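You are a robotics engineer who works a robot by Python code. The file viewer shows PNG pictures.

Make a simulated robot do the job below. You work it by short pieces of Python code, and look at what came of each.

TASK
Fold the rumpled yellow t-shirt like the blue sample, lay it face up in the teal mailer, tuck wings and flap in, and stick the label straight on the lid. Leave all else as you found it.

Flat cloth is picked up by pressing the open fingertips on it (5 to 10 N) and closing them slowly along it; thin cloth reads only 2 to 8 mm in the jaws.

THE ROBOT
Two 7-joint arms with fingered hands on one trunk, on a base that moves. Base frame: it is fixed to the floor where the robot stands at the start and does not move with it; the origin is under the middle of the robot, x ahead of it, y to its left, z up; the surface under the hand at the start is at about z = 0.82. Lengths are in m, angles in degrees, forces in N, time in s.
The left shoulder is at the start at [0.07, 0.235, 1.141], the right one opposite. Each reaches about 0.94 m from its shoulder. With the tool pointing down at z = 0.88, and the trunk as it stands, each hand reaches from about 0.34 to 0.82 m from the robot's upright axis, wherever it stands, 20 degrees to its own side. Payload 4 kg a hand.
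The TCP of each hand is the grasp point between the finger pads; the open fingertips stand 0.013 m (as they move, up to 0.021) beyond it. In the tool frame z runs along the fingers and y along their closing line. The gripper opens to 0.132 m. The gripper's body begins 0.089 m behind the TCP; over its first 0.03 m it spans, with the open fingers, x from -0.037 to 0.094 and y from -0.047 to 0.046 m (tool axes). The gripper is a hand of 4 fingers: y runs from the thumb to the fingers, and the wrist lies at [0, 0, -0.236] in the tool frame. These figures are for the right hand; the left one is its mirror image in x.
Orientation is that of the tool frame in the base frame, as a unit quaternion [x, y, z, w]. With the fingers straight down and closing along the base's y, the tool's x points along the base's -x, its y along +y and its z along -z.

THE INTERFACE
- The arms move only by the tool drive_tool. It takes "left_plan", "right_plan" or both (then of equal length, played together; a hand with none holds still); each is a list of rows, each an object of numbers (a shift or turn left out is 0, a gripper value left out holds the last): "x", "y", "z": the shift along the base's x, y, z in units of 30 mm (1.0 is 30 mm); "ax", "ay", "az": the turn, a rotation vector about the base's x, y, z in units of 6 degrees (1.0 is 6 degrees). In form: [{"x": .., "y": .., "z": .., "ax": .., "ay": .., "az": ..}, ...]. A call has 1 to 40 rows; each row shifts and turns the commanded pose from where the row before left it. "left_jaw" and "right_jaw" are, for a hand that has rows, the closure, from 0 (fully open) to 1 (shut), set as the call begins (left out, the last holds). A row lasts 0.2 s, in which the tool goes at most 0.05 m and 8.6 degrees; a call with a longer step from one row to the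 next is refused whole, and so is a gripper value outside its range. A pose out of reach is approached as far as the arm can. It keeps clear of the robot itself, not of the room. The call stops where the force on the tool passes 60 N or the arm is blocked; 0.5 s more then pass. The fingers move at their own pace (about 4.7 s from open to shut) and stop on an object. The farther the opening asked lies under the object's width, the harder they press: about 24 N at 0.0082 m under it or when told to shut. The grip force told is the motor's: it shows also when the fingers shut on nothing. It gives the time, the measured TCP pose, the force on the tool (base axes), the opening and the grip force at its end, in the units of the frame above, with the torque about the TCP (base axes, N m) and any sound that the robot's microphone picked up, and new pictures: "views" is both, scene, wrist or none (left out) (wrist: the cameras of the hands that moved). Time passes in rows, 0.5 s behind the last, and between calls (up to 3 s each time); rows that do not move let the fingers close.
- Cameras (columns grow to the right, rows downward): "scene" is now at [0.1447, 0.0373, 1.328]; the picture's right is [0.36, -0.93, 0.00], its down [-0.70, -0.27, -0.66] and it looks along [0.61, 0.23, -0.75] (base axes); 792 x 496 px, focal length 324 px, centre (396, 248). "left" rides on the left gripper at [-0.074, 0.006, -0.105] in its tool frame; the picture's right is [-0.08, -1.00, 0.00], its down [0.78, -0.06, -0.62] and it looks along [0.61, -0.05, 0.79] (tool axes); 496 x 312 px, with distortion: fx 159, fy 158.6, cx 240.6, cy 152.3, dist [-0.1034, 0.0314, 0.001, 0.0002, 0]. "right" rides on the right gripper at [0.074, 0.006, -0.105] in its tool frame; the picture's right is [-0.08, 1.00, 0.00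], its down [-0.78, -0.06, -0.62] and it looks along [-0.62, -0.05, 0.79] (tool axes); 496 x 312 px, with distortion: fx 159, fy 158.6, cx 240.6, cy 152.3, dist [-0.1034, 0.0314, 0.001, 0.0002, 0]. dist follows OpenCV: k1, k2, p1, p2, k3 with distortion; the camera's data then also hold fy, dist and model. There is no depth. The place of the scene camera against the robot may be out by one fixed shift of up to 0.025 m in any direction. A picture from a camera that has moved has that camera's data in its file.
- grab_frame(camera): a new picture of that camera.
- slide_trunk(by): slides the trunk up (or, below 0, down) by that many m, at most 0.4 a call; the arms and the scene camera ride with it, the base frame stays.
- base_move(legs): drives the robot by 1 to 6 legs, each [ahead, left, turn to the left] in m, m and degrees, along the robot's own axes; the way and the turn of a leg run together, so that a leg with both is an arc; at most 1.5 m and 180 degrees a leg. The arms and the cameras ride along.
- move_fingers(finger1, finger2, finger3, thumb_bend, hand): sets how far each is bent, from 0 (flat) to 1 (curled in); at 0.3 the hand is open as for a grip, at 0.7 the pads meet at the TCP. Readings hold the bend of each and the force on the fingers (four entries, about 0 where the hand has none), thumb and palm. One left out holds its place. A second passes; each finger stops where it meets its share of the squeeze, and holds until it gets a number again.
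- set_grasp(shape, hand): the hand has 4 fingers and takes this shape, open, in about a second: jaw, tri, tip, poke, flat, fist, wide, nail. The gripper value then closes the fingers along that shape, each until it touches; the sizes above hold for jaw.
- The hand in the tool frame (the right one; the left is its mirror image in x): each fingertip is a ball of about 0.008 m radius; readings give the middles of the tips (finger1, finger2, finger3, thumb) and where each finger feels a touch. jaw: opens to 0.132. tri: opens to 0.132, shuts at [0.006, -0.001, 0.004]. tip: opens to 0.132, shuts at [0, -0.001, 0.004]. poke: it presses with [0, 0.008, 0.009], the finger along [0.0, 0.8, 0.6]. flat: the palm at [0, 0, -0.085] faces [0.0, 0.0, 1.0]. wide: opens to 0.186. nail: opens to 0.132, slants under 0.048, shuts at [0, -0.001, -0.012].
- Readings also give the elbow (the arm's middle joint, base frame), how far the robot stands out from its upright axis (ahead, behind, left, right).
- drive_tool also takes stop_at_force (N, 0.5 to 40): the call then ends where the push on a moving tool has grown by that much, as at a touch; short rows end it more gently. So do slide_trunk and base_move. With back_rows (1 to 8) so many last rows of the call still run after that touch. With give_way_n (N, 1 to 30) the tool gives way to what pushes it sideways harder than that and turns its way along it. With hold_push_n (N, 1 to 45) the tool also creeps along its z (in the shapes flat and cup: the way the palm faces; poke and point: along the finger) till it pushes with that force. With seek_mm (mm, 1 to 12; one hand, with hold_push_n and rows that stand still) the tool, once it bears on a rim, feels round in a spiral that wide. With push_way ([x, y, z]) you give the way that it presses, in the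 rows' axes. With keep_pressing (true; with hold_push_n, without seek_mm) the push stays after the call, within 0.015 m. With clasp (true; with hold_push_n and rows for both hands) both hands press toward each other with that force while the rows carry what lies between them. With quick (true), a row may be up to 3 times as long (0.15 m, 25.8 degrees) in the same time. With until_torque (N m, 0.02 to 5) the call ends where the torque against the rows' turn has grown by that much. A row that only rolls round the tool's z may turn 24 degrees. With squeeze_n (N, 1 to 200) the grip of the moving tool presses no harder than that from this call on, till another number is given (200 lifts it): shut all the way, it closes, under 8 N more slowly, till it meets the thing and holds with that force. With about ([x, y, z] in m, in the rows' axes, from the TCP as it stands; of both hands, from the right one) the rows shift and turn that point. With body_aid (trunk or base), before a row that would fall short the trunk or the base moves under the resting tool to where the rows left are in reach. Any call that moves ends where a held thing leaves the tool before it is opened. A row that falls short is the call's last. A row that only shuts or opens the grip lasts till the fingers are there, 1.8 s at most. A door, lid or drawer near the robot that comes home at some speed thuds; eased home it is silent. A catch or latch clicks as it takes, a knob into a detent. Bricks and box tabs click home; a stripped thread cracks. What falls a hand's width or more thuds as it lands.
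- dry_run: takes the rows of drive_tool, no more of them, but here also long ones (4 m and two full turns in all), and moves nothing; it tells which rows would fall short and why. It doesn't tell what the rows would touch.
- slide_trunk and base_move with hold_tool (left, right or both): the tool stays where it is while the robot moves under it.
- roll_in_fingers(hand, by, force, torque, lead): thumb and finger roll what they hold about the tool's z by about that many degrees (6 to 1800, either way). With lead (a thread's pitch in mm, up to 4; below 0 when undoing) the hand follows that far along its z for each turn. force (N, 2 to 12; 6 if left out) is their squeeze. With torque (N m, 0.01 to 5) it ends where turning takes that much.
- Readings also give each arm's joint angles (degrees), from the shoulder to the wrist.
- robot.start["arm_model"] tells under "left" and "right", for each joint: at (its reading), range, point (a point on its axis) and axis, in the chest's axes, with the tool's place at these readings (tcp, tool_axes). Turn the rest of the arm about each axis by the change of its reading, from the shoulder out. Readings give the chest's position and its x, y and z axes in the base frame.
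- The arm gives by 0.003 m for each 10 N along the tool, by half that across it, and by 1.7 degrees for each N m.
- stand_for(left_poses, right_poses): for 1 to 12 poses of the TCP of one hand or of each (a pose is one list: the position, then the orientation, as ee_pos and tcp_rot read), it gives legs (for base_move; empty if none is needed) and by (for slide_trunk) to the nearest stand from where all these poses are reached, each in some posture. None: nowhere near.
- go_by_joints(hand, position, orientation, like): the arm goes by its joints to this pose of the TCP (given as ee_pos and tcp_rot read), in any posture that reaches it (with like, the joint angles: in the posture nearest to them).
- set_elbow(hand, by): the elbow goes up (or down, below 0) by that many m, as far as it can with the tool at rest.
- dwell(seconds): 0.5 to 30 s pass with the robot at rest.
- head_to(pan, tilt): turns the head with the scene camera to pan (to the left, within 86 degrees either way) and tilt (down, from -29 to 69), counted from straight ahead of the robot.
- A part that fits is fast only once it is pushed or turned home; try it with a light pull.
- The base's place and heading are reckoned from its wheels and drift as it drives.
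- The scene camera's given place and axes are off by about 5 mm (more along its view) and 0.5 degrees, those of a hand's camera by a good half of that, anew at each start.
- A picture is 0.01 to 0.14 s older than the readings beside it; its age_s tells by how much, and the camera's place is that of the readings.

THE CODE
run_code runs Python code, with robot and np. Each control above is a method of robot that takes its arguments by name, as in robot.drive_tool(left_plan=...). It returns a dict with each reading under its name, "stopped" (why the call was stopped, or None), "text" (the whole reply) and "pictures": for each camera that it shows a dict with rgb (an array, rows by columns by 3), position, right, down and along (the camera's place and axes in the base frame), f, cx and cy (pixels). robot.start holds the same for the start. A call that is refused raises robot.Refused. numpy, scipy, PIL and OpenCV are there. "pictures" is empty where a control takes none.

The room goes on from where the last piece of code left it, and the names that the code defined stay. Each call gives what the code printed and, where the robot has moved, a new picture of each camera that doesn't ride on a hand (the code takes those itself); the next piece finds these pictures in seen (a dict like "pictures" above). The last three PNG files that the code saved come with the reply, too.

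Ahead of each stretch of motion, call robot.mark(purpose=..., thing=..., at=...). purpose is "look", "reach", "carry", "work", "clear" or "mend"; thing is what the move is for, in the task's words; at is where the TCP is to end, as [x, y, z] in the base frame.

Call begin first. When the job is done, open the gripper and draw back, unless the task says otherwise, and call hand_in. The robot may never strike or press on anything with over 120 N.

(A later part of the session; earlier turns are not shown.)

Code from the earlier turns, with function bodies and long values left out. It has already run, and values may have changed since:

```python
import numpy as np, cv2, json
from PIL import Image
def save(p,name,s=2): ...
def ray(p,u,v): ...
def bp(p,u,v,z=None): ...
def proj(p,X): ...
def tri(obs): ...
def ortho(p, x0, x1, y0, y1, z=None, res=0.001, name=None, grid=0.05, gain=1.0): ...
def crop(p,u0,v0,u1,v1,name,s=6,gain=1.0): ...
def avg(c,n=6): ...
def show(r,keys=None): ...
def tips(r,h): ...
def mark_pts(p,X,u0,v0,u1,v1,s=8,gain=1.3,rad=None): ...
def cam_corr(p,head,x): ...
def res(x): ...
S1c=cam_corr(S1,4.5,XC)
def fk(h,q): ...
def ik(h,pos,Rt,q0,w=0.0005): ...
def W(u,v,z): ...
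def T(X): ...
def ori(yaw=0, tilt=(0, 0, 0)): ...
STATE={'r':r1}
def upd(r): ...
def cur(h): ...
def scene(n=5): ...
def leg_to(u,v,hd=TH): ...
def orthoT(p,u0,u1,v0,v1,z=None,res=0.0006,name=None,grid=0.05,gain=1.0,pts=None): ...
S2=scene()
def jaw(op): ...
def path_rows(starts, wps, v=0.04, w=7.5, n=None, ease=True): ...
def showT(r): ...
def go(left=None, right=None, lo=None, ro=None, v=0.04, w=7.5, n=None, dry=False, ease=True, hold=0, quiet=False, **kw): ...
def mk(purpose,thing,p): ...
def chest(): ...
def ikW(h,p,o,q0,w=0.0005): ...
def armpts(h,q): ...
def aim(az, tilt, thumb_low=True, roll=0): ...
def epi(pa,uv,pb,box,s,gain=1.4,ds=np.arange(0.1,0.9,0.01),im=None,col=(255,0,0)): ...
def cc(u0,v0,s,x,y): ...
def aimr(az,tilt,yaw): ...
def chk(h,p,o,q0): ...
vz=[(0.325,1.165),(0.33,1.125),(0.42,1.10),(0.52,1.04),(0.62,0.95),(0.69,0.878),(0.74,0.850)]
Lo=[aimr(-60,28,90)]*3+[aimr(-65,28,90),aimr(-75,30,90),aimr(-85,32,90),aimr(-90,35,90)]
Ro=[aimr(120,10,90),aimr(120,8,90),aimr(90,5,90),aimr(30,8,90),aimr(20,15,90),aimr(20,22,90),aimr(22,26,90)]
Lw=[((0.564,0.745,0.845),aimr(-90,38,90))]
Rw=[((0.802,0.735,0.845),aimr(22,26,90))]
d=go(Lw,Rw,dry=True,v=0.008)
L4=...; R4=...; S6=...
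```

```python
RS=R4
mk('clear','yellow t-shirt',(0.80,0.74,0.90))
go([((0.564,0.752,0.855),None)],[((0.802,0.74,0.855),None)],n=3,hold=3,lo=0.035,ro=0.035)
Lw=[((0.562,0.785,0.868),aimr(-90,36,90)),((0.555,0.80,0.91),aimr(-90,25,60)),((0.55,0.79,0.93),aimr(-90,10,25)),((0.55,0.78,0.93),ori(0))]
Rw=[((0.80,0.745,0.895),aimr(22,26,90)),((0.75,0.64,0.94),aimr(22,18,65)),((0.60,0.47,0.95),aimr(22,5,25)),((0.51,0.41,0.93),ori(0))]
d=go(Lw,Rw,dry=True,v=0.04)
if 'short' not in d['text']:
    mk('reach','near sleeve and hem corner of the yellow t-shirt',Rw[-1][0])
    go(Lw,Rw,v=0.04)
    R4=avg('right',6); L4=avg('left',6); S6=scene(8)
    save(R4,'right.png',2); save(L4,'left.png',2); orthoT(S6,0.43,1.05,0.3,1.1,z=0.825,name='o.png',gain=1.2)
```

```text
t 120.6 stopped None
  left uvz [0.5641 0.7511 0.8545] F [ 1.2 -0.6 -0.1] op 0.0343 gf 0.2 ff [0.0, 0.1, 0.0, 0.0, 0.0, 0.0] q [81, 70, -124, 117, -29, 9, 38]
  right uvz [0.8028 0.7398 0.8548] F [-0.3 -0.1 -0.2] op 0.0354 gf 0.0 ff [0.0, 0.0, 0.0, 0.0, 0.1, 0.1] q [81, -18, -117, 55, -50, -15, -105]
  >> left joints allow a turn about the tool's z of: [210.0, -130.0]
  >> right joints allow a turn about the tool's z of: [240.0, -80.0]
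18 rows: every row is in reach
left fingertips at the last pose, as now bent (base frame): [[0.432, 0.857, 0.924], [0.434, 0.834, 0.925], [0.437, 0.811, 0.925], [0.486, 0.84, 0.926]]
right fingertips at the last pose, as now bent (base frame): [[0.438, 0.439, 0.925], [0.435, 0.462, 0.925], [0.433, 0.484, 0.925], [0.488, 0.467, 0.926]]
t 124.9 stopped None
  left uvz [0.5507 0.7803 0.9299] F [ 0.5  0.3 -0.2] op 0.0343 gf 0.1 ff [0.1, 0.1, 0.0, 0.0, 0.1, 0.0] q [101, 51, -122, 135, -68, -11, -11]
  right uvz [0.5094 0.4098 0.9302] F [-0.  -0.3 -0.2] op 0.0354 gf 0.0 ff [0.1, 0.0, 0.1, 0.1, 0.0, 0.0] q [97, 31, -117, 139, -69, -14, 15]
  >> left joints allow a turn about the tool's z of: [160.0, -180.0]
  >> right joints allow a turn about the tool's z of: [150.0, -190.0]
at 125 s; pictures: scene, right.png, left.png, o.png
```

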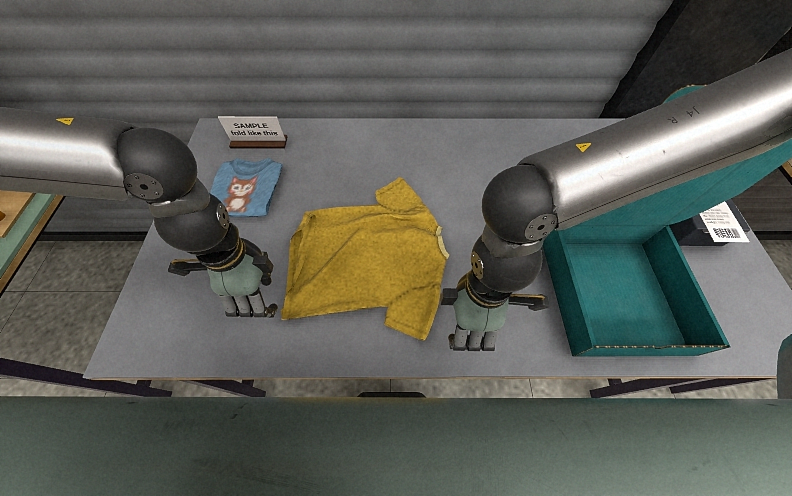

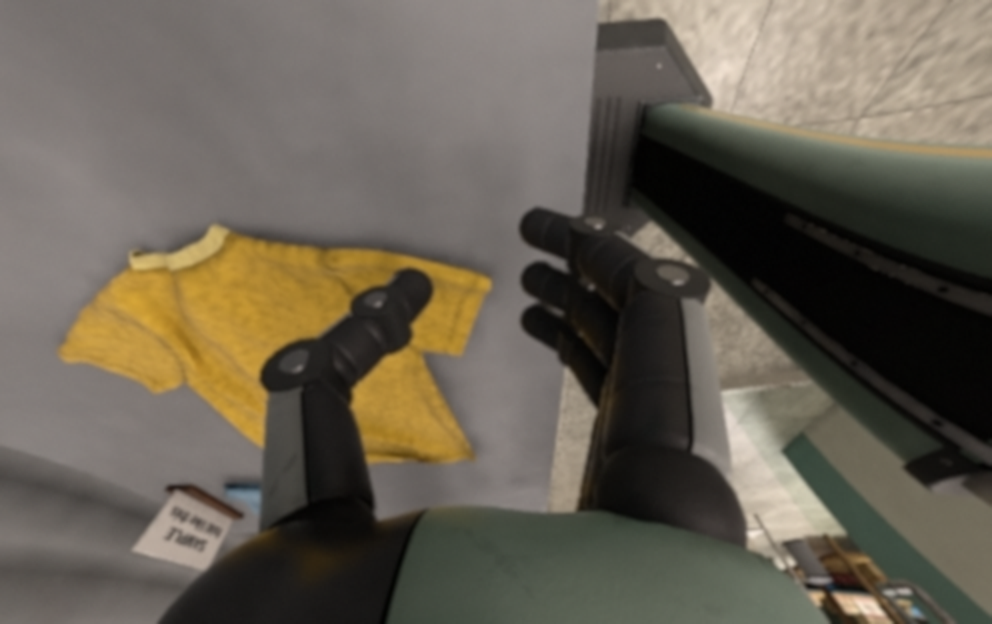

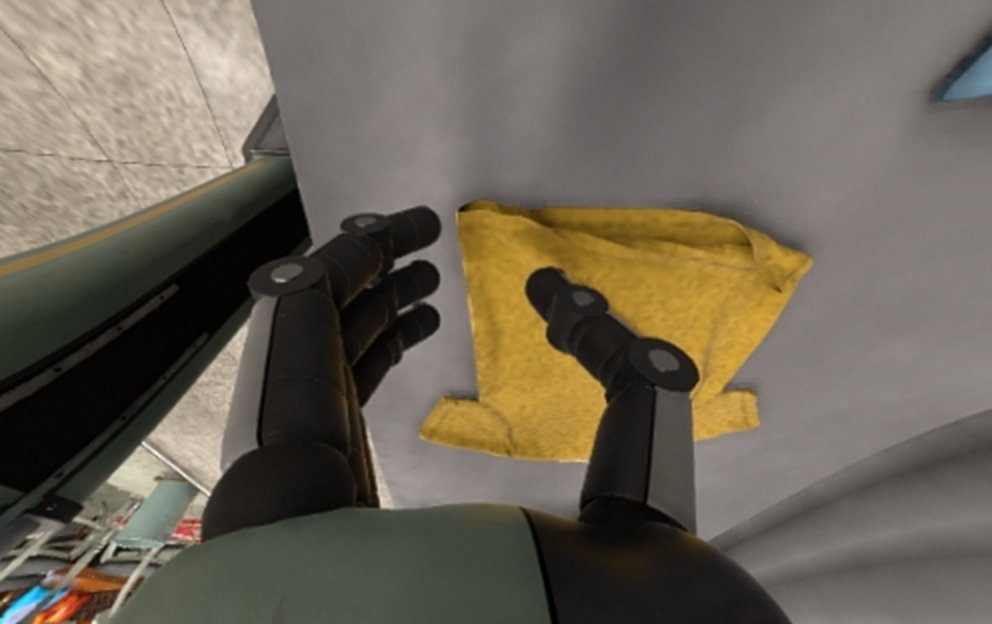

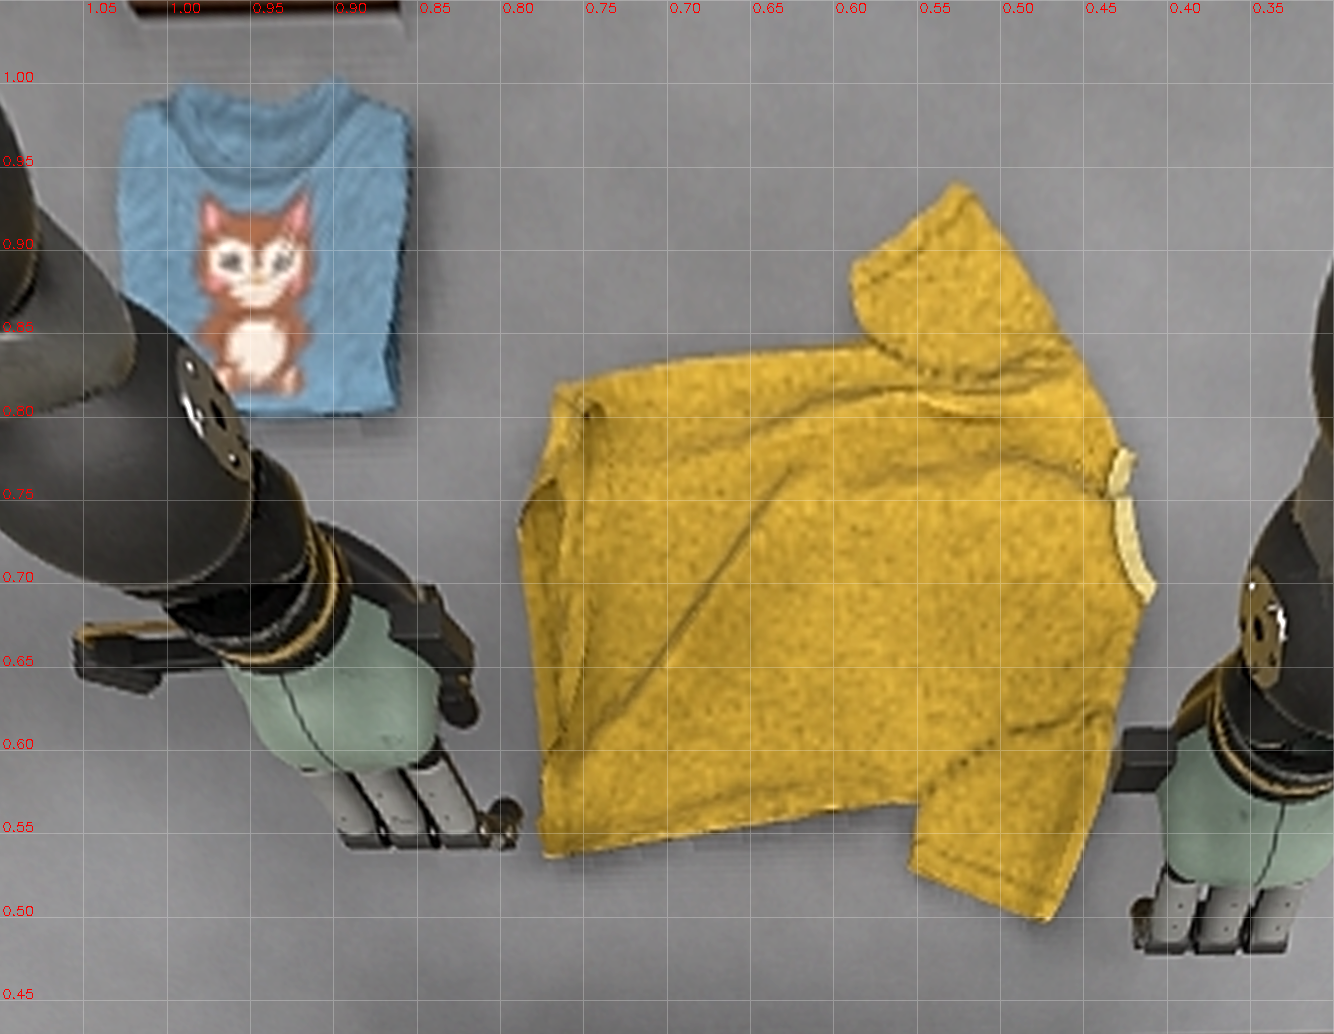

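```python
S8,L8,R8=S6,L4,R4
ZC=0.826
im1=orthoT(L8,0.48,0.88,0.6,0.85,z=ZC,res=0.0005,gain=1.3)
im2=orthoT(R8,0.45,0.85,0.36,0.61,z=ZC,res=0.0005,gain=1.5)
im3=orthoT(S8,0.48,0.88,0.6,0.85,z=ZC,res=0.0005,gain=1.3)
Image.fromarray(np.hstack([im1,im3,im2])).save('o.png')
crop(L8,215,85,420,165,'c1.png',7,1.4)
for n,obs in [('hem near',[(L8,228.5,105.5),(R8,236,229),(S8,281.5,319.5)]),('sleeve tip',[(L8,209.5,218),(R8,245.5,141),(S8,427,339.5)]),('sleeve low',[(L8,221,199),(R8,230.5,177),(S8,385,322)])]:
    X,e=tri(obs); print(n,T(X),np.round(e,4),[T(bp(p,u,v,ZC)).round(3) for p,u,v in obs])
X,e=tri([(RS,262/2,262/2),(S2,266,213.5),(S1c,207.5,196.5)]); print('sample near right',T(X),e)
X,e=tri([(RS,140/2,210/2),(S2,236,203),(S1c,180.5,186.5)]); print('sample belly',T(X),e)
```

```text
hem near [0.5399 0.7719 0.8265] [0.0059 0.0105 0.0048] [array([0.534, 0.772, 0.826]), array([0.551, 0.775, 0.826]), array([0.535, 0.772, 0.826])]
sleeve tip [0.4988 0.4707 0.8299] [0.0064 0.0085 0.0055] [array([0.493, 0.47 , 0.826]), array([0.507, 0.478, 0.826]), array([0.498, 0.465, 0.826])]
sleeve low [0.5317 0.5548 0.8283] [0.0089 0.008  0.0023] [array([0.523, 0.556, 0.826]), array([0.54 , 0.559, 0.826]), array([0.533, 0.553, 0.826])]
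sample near right [0.8115 0.864  0.8216] [0.0038433022192315785, 0.0020861972409924275, 0.0028486708584197647]
sample belly [0.8441 0.9481 0.8232] [0.00523199667908004, 0.0036963515372340906, 0.0027855404830144617]
at 125 s; pictures: o.png, c1.png
```

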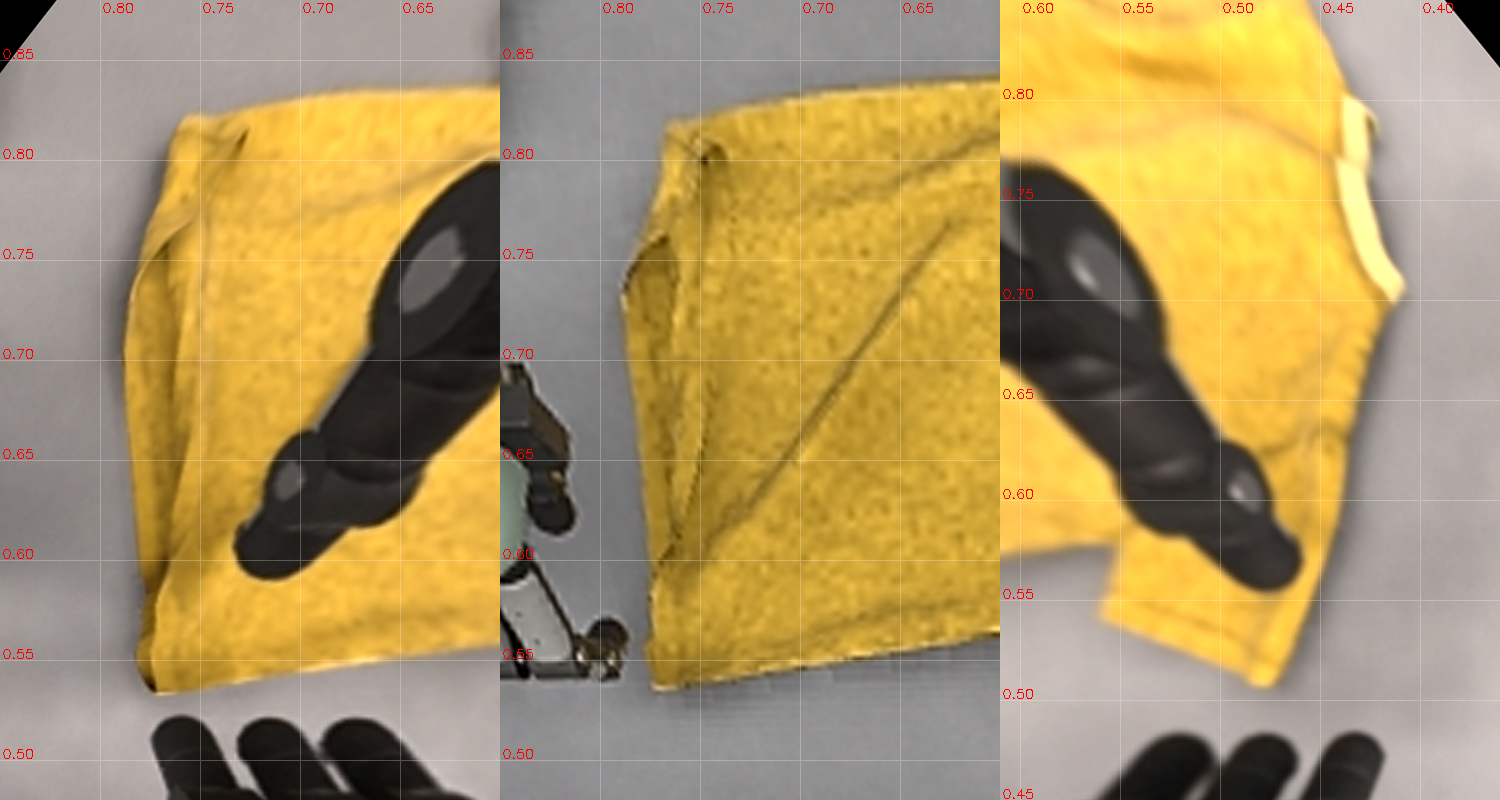

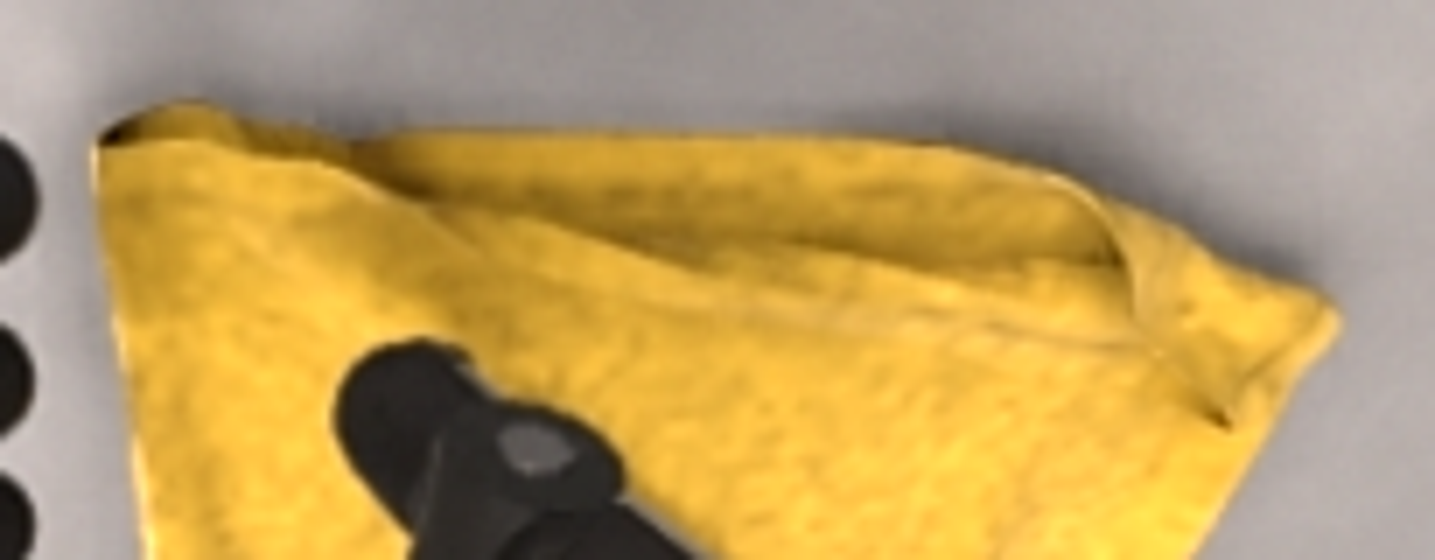

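```python
GL=np.array([0.547,0.750,0.841]); GR=np.array([0.528,0.506,0.841])
mk('reach','near sleeve and hem corner of the yellow t-shirt',GR)
go([(GL+[0,0.005,0.03],ori(8)),(GL,ori(8))],[(GR+[-0.003,-0.012,0.03],ori(-8)),(GR,ori(-10))],v=0.03,lo=0.024,ro=0.03)
z=[{'x':0}]
r=upd(robot.drive_tool(left_plan=z*6,right_plan=z*6,hold_push_n=6)); showT(r)
print(T(tips(r,'left')),T(tips(r,'right')))
def pair(name='c1.png',box=(140,50,350,210),s=4,n=3):
    a=[avg('left',n),avg('right',n)]
    Image.fromarray(np.hstack([cv2.resize(np.clip(p['rgb'][box[1]:box[3],box[0]:box[2]]*1.4,0,255).astype(np.uint8),None,fx=s,fy=s,interpolation=cv2.INTER_CUBIC) for p in a])).save(name)
    return a
pair();
```

```text
t 126.8 stopped None
  left uvz [0.5462 0.7497 0.841 ] F [0.4 0.2 0. ] op 0.0235 gf 0.0 ff [0.0, 0.1, 0.0, 0.0, 0.0, 0.1] q [87, 43, -124, 126, -60, -22, -4]
  right uvz [0.5271 0.5063 0.8412] F [-0.2  0.  -0.1] op 0.0302 gf 0.0 ff [0.1, 0.0, 0.0, 0.0, 0.1, 0.0] q [84, 12, -119, 118, -66, -19, 23]
  >> left joints allow a turn about the tool's z of: [170.0, -180.0]
  >> right joints allow a turn about the tool's z of: [150.0, -200.0]
t 128.5 stopped None
  left uvz [0.5467 0.7501 0.834 ] F [-0.   1.4  6.1] op 0.024 gf 0.0 ff [1.2, 0.0, 0.1, 0.1, 0.0, 0.0] q [86, 42, -124, 125, -60, -23, -5]
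  right uvz [0.5288 0.5059 0.8365] F [ 0.1 -0.1  7.3] op 0.0305 gf 0.2 ff [0.0, 0.1, 0.0, 0.0, 0.0, 0.0] q [84, 12, -119, 117, -65, -20, 23]
  >> left joints allow a turn about the tool's z of: [170.0, -180.0]
  >> right joints allow a turn about the tool's z of: [150.0, -200.0]
[[0.5233 0.77   0.8281]
 [0.527  0.7472 0.8288]
 [0.5306 0.7254 0.8287]
 [0.5678 0.7528 0.831 ]] [[0.5026 0.4878 0.8313]
 [0.5059 0.5094 0.8312]
 [0.5107 0.5328 0.8314]
 [0.5529 0.502  0.8343]]
at 128 s; pictures: scene, c1.png
```

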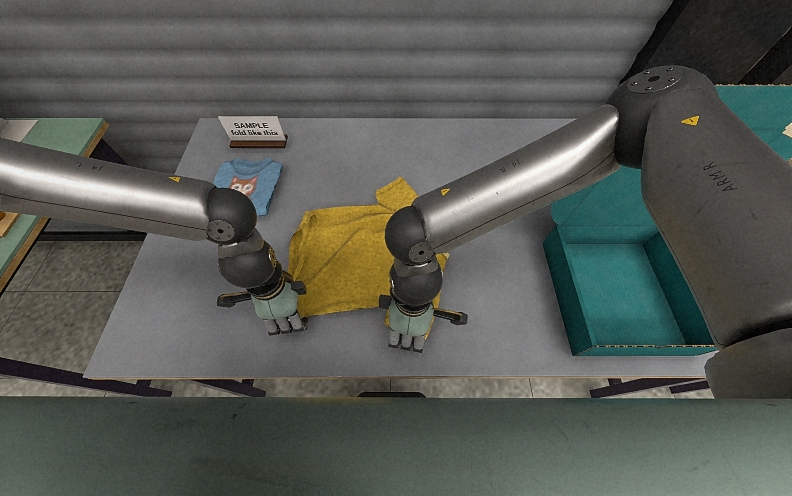

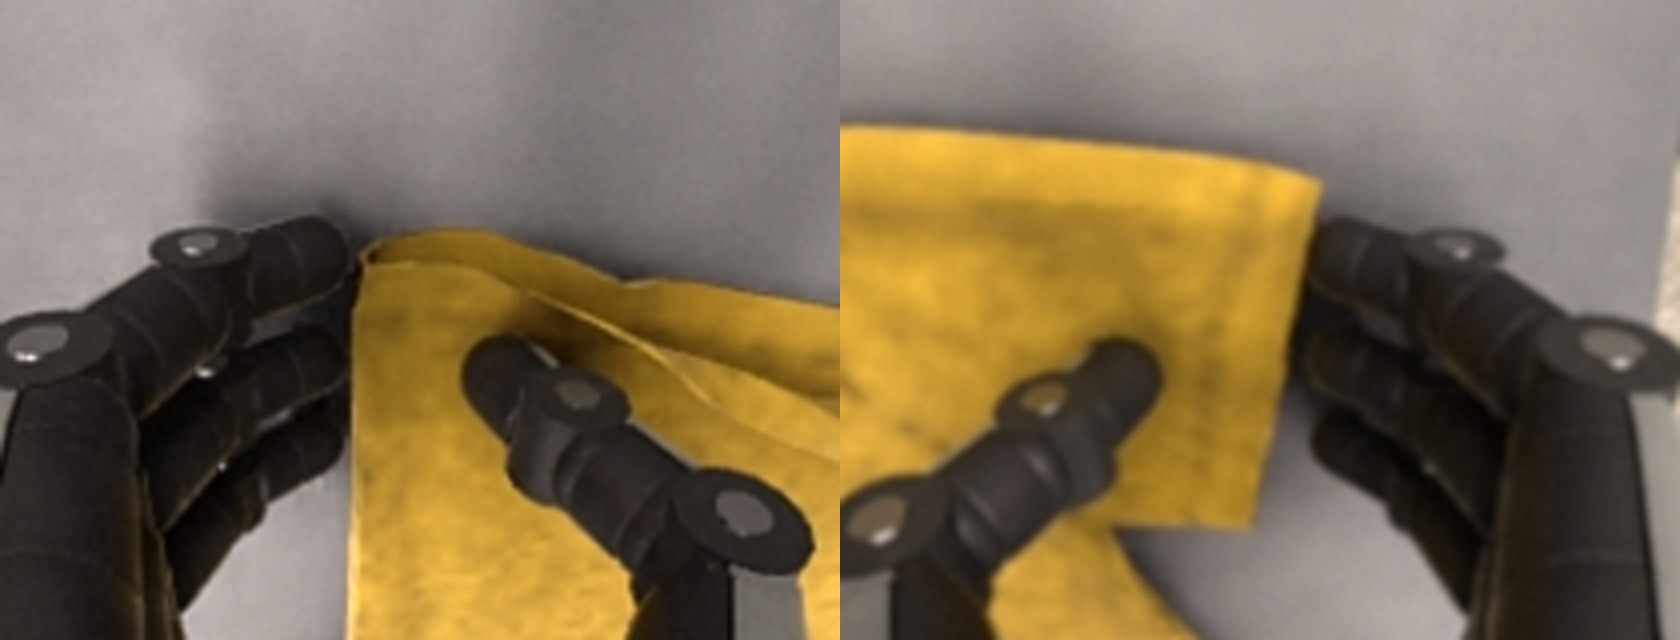

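```python
mk('work','near side of the yellow t-shirt',GR)
r=upd(robot.drive_tool(left_plan=z*8,right_plan=z*8,hold_push_n=6,left_jaw=1.0,right_jaw=1.0)); showT(r)
print(r['left_fingertips'],r['right_fingertips'])
pair();
```

```text
t 131.9 stopped None
  left uvz [0.547  0.7496 0.8361] F [ 1.6 -0.6  3.9] op 0.0 gf 23.7 ff [0.0, 3.0, 0.1, 0.0, 0.0, 0.1] q [86, 43, -124, 125, -60, -23, -5]
  right uvz [0.5283 0.5062 0.8374] F [1.2 0.1 7.4] op 0.0 gf 24.1 ff [0.0, 7.0, 0.1, 0.1, 0.2, 0.0] q [84, 12, -119, 117, -66, -19, 23]
  >> left joints allow a turn about the tool's z of: [170.0, -180.0]
  >> right joints allow a turn about the tool's z of: [150.0, -200.0]
[[-0.0233, -0.0106, -0.0007], [0.0005, 0.0113, 0.0074], [0.0235, -0.0076, -0.0004], [0.0, -0.0024, 0.0006]] [[0.0228, -0.0109, -0.0005], [-0.0008, 0.0097, 0.0071], [-0.0233, -0.009, 0.0003], [-0.0008, -0.0061, 0.0021]]
at 133 s; pictures: scene, c1.png
```

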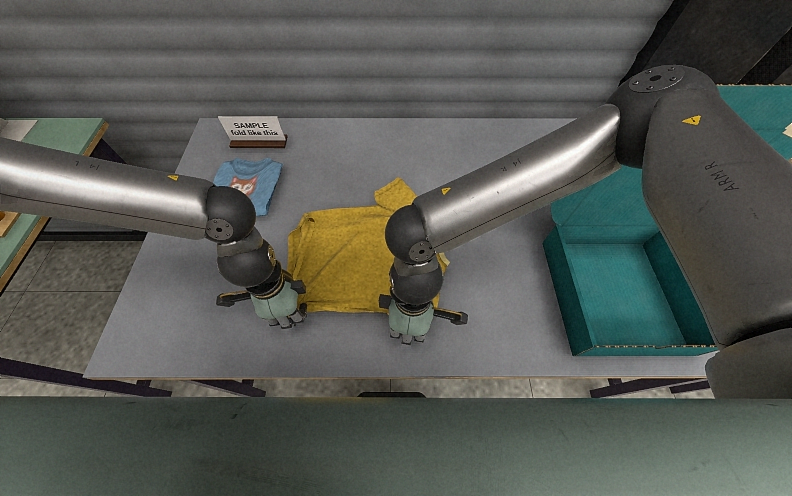

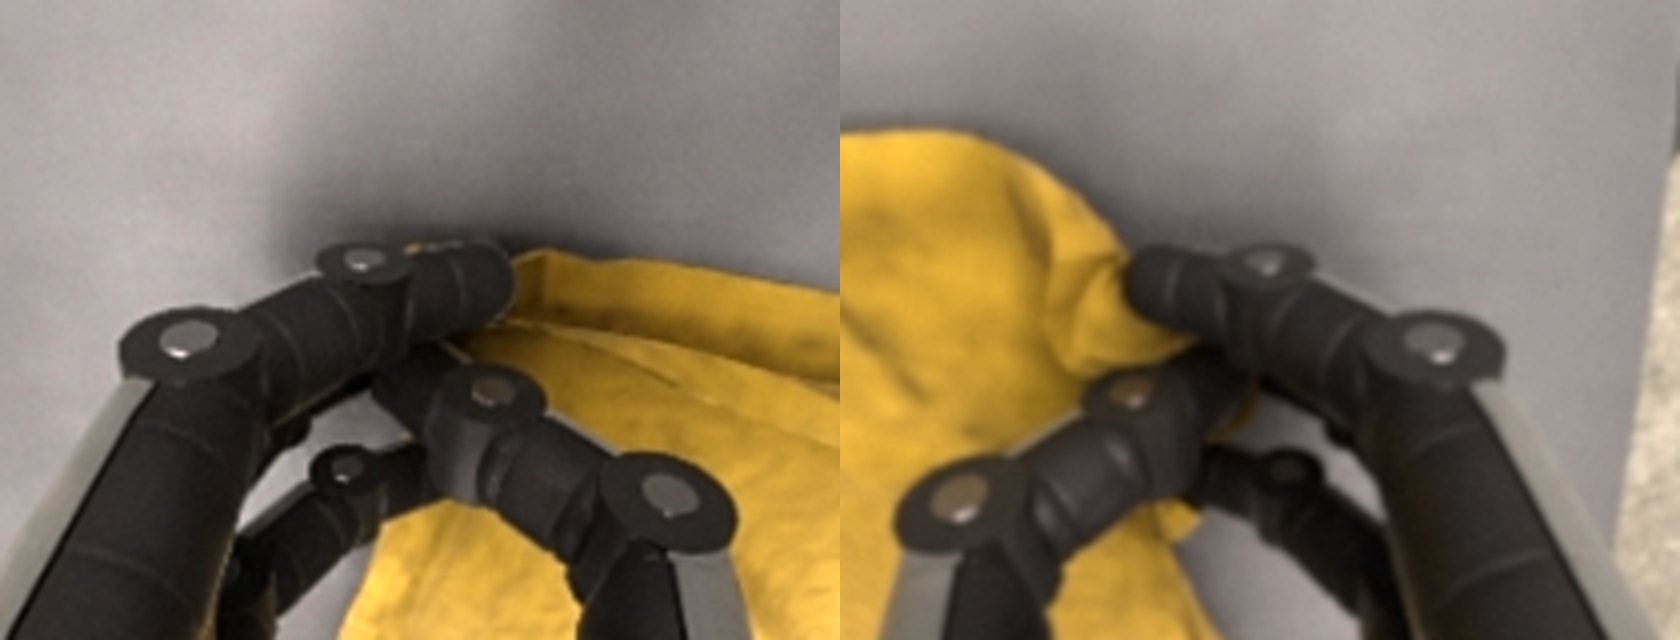

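```python
go([((0.551,0.75,0.862),ori(8))],[((0.533,0.507,0.866),ori(-8))],v=0.012)
r=STATE['r']; print(r['left_fingertips'],r['right_fingertips'])
pair(box=(120,20,370,230));
```

```text
t 135.1 stopped None
  left uvz [0.5497 0.7505 0.86  ] F [ 0.5 -0.4 -0.1] op 0.0 gf 23.9 ff [0.0, 0.1, 0.0, 0.1, 0.0, 0.0] q [89, 44, -122, 127, -63, -20, -3]
  right uvz [0.5328 0.5074 0.8634] F [-0.3  0.4 -0.3] op 0.0 gf 24.5 ff [0.0, 0.1, 0.1, 0.0, 0.0, 0.0] q [87, 13, -116, 120, -68, -16, 23]
  >> left joints allow a turn about the tool's z of: [170.0, -180.0]
  >> right joints allow a turn about the tool's z of: [150.0, -200.0]
[[-0.0233, -0.0106, -0.0007], [0.0004, 0.0115, 0.0081], [0.0231, -0.0093, -0.0001], [-0.0004, -0.0025, -0.0004]] [[0.0228, -0.0109, -0.0005], [-0.0006, 0.0106, 0.0076], [-0.0236, -0.0088, -0.0014], [0.0003, -0.0053, 0.0022]]
at 135 s; pictures: scene, c1.png
```

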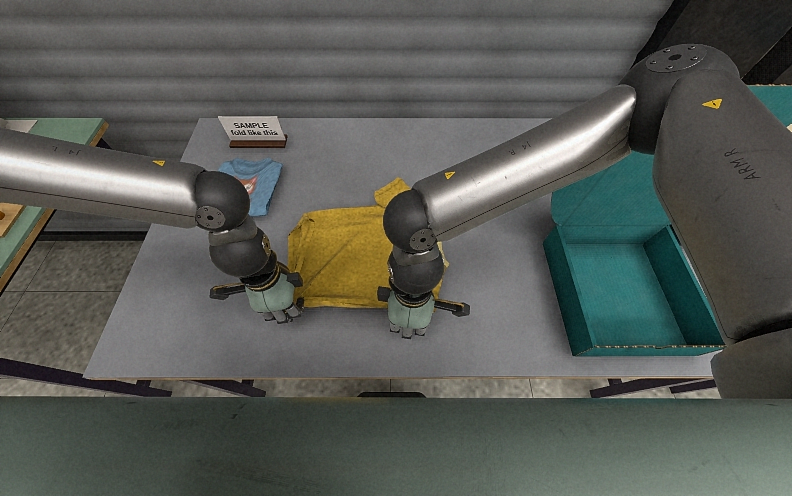

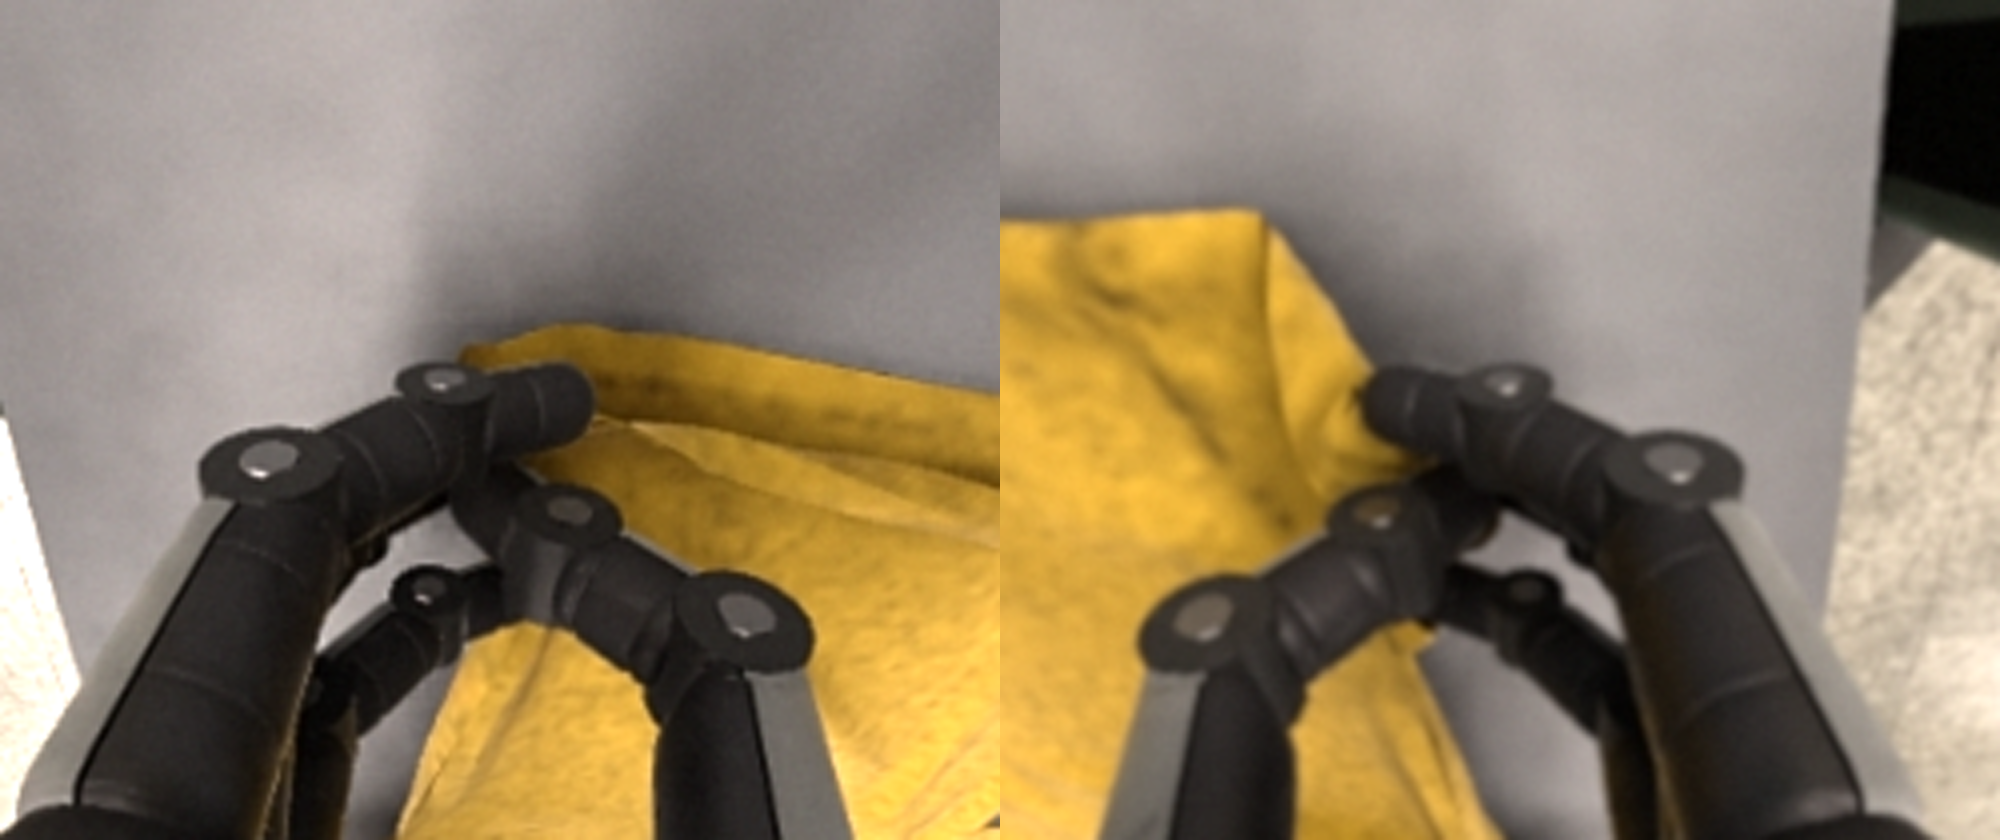

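```python
mk('mend','near hem corner of the yellow t-shirt',(0.53,0.75,0.862))
Lw=[((0.54,0.751,0.868),aimr(8,12,8)),((0.53,0.75,0.865),aimr(8,25,8))]
Rw=[((0.56,0.511,0.898),ori(-2)),((0.61,0.518,0.92),ori(8))]
d=go(Lw,Rw,dry=True,v=0.015)
if 'short' not in d['text']:
    go(Lw,Rw,v=0.015,lo=0.028)
    La,Ra=pair(box=(100,20,390,250),s=3); Sa=scene(4); orthoT(Sa,0.45,0.95,0.35,0.85,z=0.825,name='o.png',gain=1.2)
```

```text
9 rows: every row is in reach
left fingertips at the last pose, as now bent (base frame): [[0.446, 0.829, 0.87], [0.436, 0.803, 0.853], [0.457, 0.784, 0.869], [0.445, 0.805, 0.866]]
right fingertips at the last pose, as now bent (base frame): [[0.565, 0.563, 0.921], [0.539, 0.58, 0.912], [0.551, 0.607, 0.921], [0.553, 0.584, 0.918]]
t 137.5 stopped None
  left uvz [0.5312 0.7501 0.8651] F [0.1 0.5 0. ] op 0.0281 gf 0.0 ff [0.1, 0.0, 0.0, 0.0, 0.0, 0.1] q [85, 26, -134, 140, -79, -59, 37]
  right uvz [0.6097 0.518  0.9195] F [-0.2  0.  -0.2] op 0.0 gf 23.5 ff [0.0, 0.0, 0.1, 0.0, 0.0, 0.0] q [95, 14, -112, 112, -68, -4, -2]
  >> left joints allow a turn about the tool's z of: [210.0, -140.0]
  >> right joints allow a turn about the tool's z of: [170.0, -180.0]
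at 138 s; pictures: scene, c1.png, o.png
```

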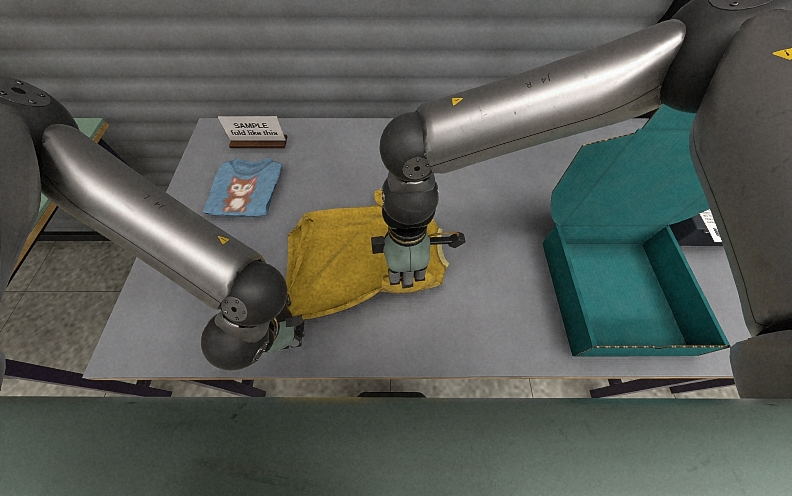

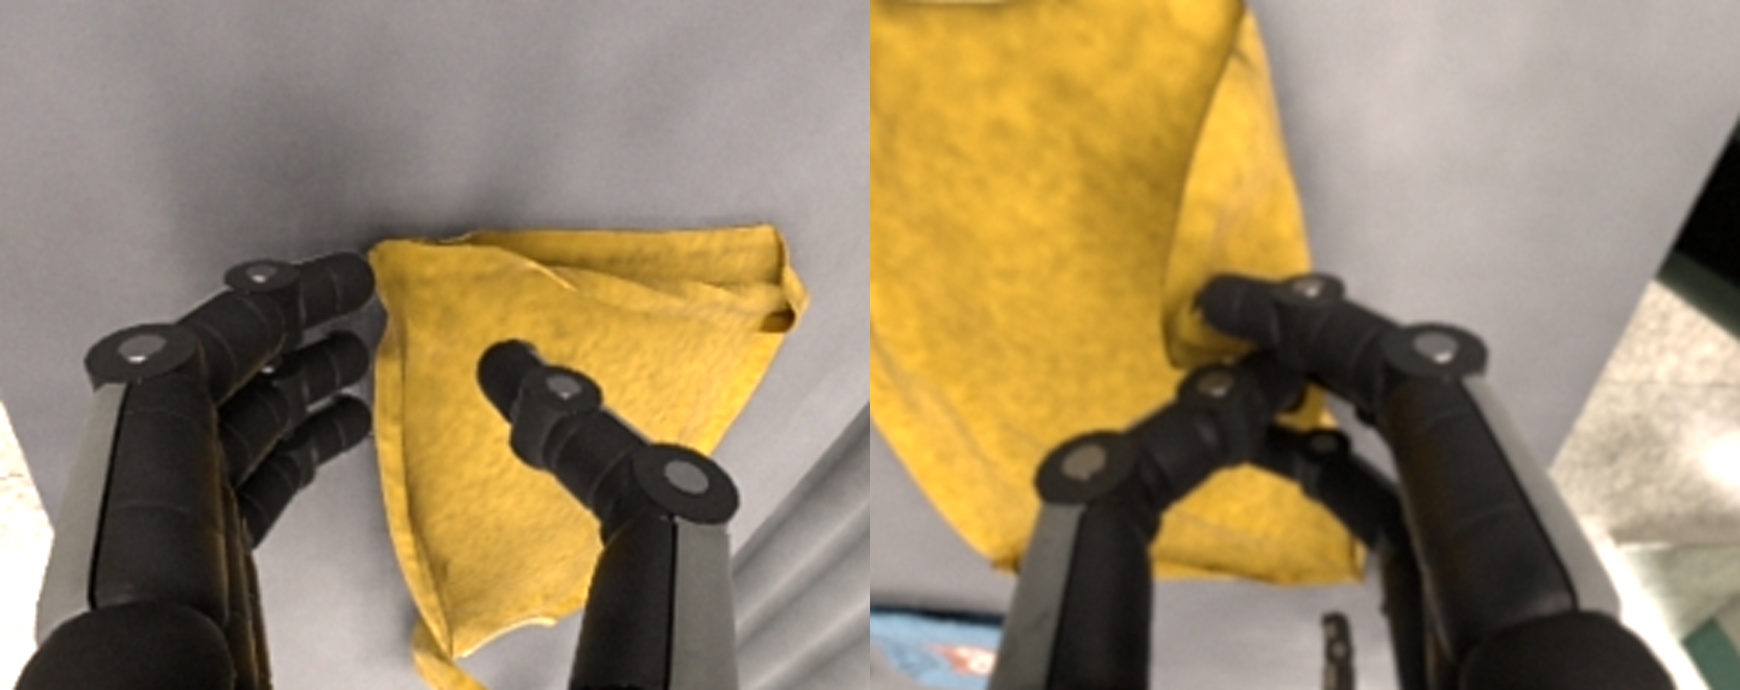

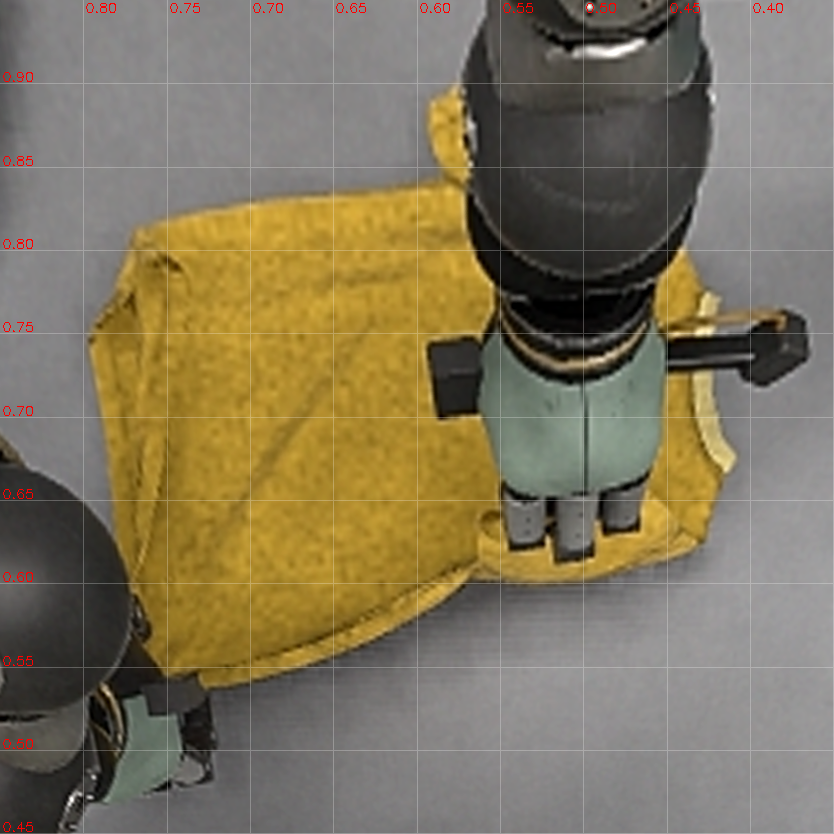

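```python
for z0 in (0.824,0.83): print([T(bp(La,*cc(100,20,3,x,y),z0)).round(3) for x,y in [(368,250),(380,350),(378,450),(470,232)]])
mk('mend','near hem corner of the yellow t-shirt',(0.548,0.752,0.841))
go([((0.545,0.752,0.868),aimr(188,5,8))],None,v=0.02,quiet=True)
r=upd(robot.set_grasp(shape='tip',hand='left')); print(r['left_fingertips'])
r=upd(robot.drive_tool(left_plan=z*1,left_jaw=jaw(0.026)))
r=upd(robot.dwell(seconds=1.5)); showT(r); print(r['left_fingertips'])
La,Ra=pair(box=(100,20,390,250),s=3)
for z0 in (0.824,): print(T(bp(La,240,140,z0)))
orthoT(La,0.48,0.68,0.65,0.85,z=0.825,res=0.0003,name='o.png',gain=1.3);
```

```text
[array([0.528, 0.771, 0.824]), array([0.538, 0.734, 0.824]), array([0.545, 0.684, 0.824]), array([0.563, 0.779, 0.824])]
[array([0.525, 0.773, 0.83 ]), array([0.535, 0.738, 0.83 ]), array([0.542, 0.69 , 0.83 ]), array([0.559, 0.781, 0.83 ])]
[[-0.0226, 0.0938, -0.0053], [0.0001, 0.0727, 0.0056], [0.0231, 0.0954, -0.006], [-0.0004, -0.0734, 0.0049]]
t 144.7 stopped None
  left uvz [0.544  0.7515 0.8683] F [ 0.2  0.1 -0.2] op 0.0262 gf 0.2 ff [0.0, 0.0, 0.0, 0.0, 0.0, 0.1] q [90, 45, -120, 126, -65, -13, -4]
  right uvz [0.6099 0.518  0.9194] F [-0.2 -0.1 -0.4] op 0.0 gf 23.6 ff [0.1, 0.1, 0.1, 0.0, 0.0, 0.0] q [95, 14, -112, 112, -68, -4, -2]
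[[-0.0234, 0.1027, -0.0119], [0.0003, 0.021, 0.0056], [0.0233, 0.1038, -0.013], [-0.0008, -0.0231, 0.0034]]
[0.5452 0.727  0.824 ]
at 145 s; pictures: scene, c1.png, o.png
```

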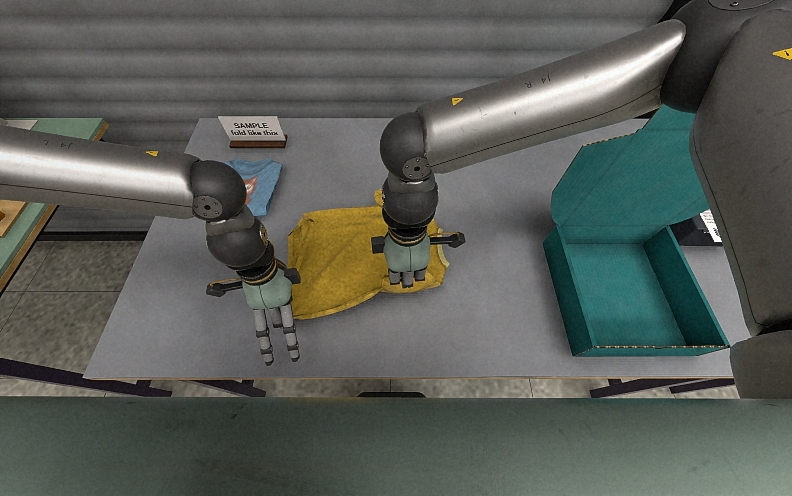

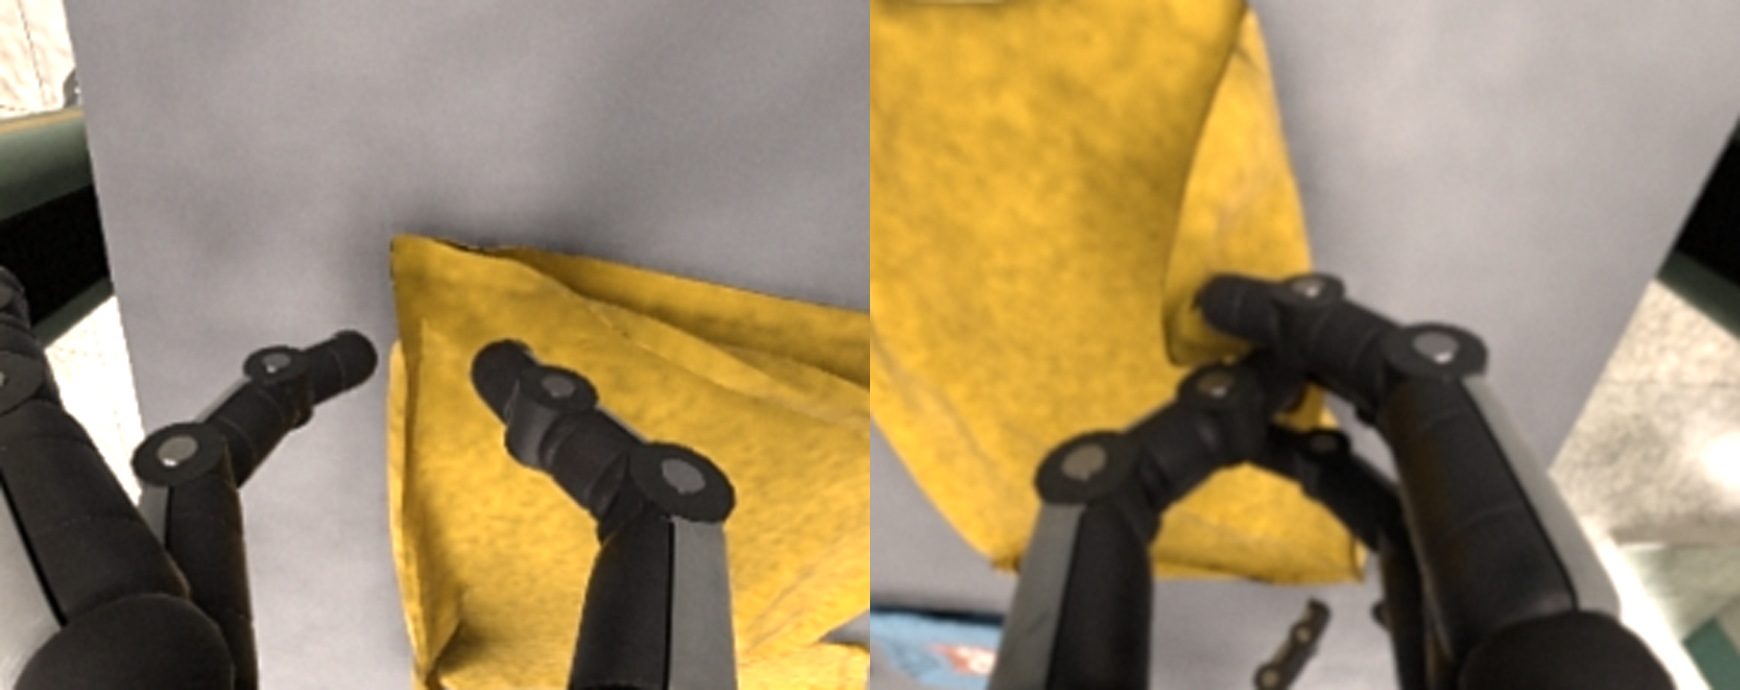

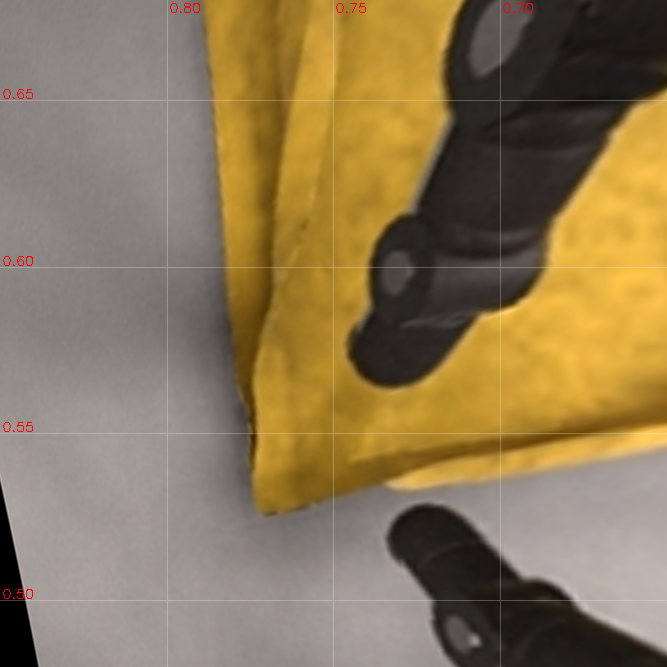

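```python
go([((0.542,0.748,0.840),aimr(188,6,8))],None,v=0.015,quiet=True)
r=upd(robot.drive_tool(left_plan=z*4,hold_push_n=7)); showT(r); print(T(tips(r,'left')))
L_a=avg('left',2)
r=upd(robot.drive_tool(left_plan=z*8,hold_push_n=7,left_jaw=1.0)); showT(r); print(r['left_fingertips'])
L_b=avg('left',2)
def strip(ps,name='c1.png',box=(160,70,330,200),s=5,g=1.4):
    Image.fromarray(np.hstack([cv2.resize(np.clip(p['rgb'][box[1]:box[3],box[0]:box[2]]*g,0,255).astype(np.uint8),None,fx=s,fy=s,interpolation=cv2.INTER_CUBIC) for p in ps])).save(name)
strip([L_a,L_b])
```

```text
t 147.1 stopped None
  left uvz [0.5423 0.748  0.8364] F [ 0.9 -0.3  5.5] op 0.0259 gf 0.1 ff [0.0, 0.1, 0.0, 0.1, 0.0, 0.0] q [85, 43, -121, 122, -62, -15, -7]
  right uvz [0.6099 0.5178 0.9192] F [-0.2  0.1 -0.4] op 0.0 gf 23.9 ff [0.0, 0.0, 0.1, 0.1, 0.0, 0.0] q [95, 14, -112, 112, -68, -4, -2]
  >> left joints allow a turn about the tool's z of: [170.0, -180.0]
[[0.4389 0.7569 0.8582]
 [0.5211 0.7447 0.8329]
 [0.4446 0.7105 0.8595]
 [0.5645 0.7509 0.8313]]
t 150.2 stopped None
  left uvz [0.543  0.7472 0.8354] F [ 1.2 -0.3  7.2] op 0.0 gf 24.0 ff [0.1, 0.0, 0.1, 0.0, 0.1, 0.0] q [85, 43, -121, 121, -62, -15, -8]
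  right uvz [0.6098 0.5178 0.9194] F [-0.3  0.  -0.2] op 0.0 gf 23.6 ff [0.0, 0.1, 0.1, 0.0, 0.0, 0.0] q [95, 14, -112, 112, -68, -4, -2]
  >> left joints allow a turn about the tool's z of: [170.0, -180.0]
[[-0.0223, 0.0832, 0.0016], [-0.0001, 0.0074, 0.0077], [0.0231, 0.0795, 0.0028], [-0.0001, -0.0086, 0.002]]
at 150 s; pictures: scene, c1.png
```

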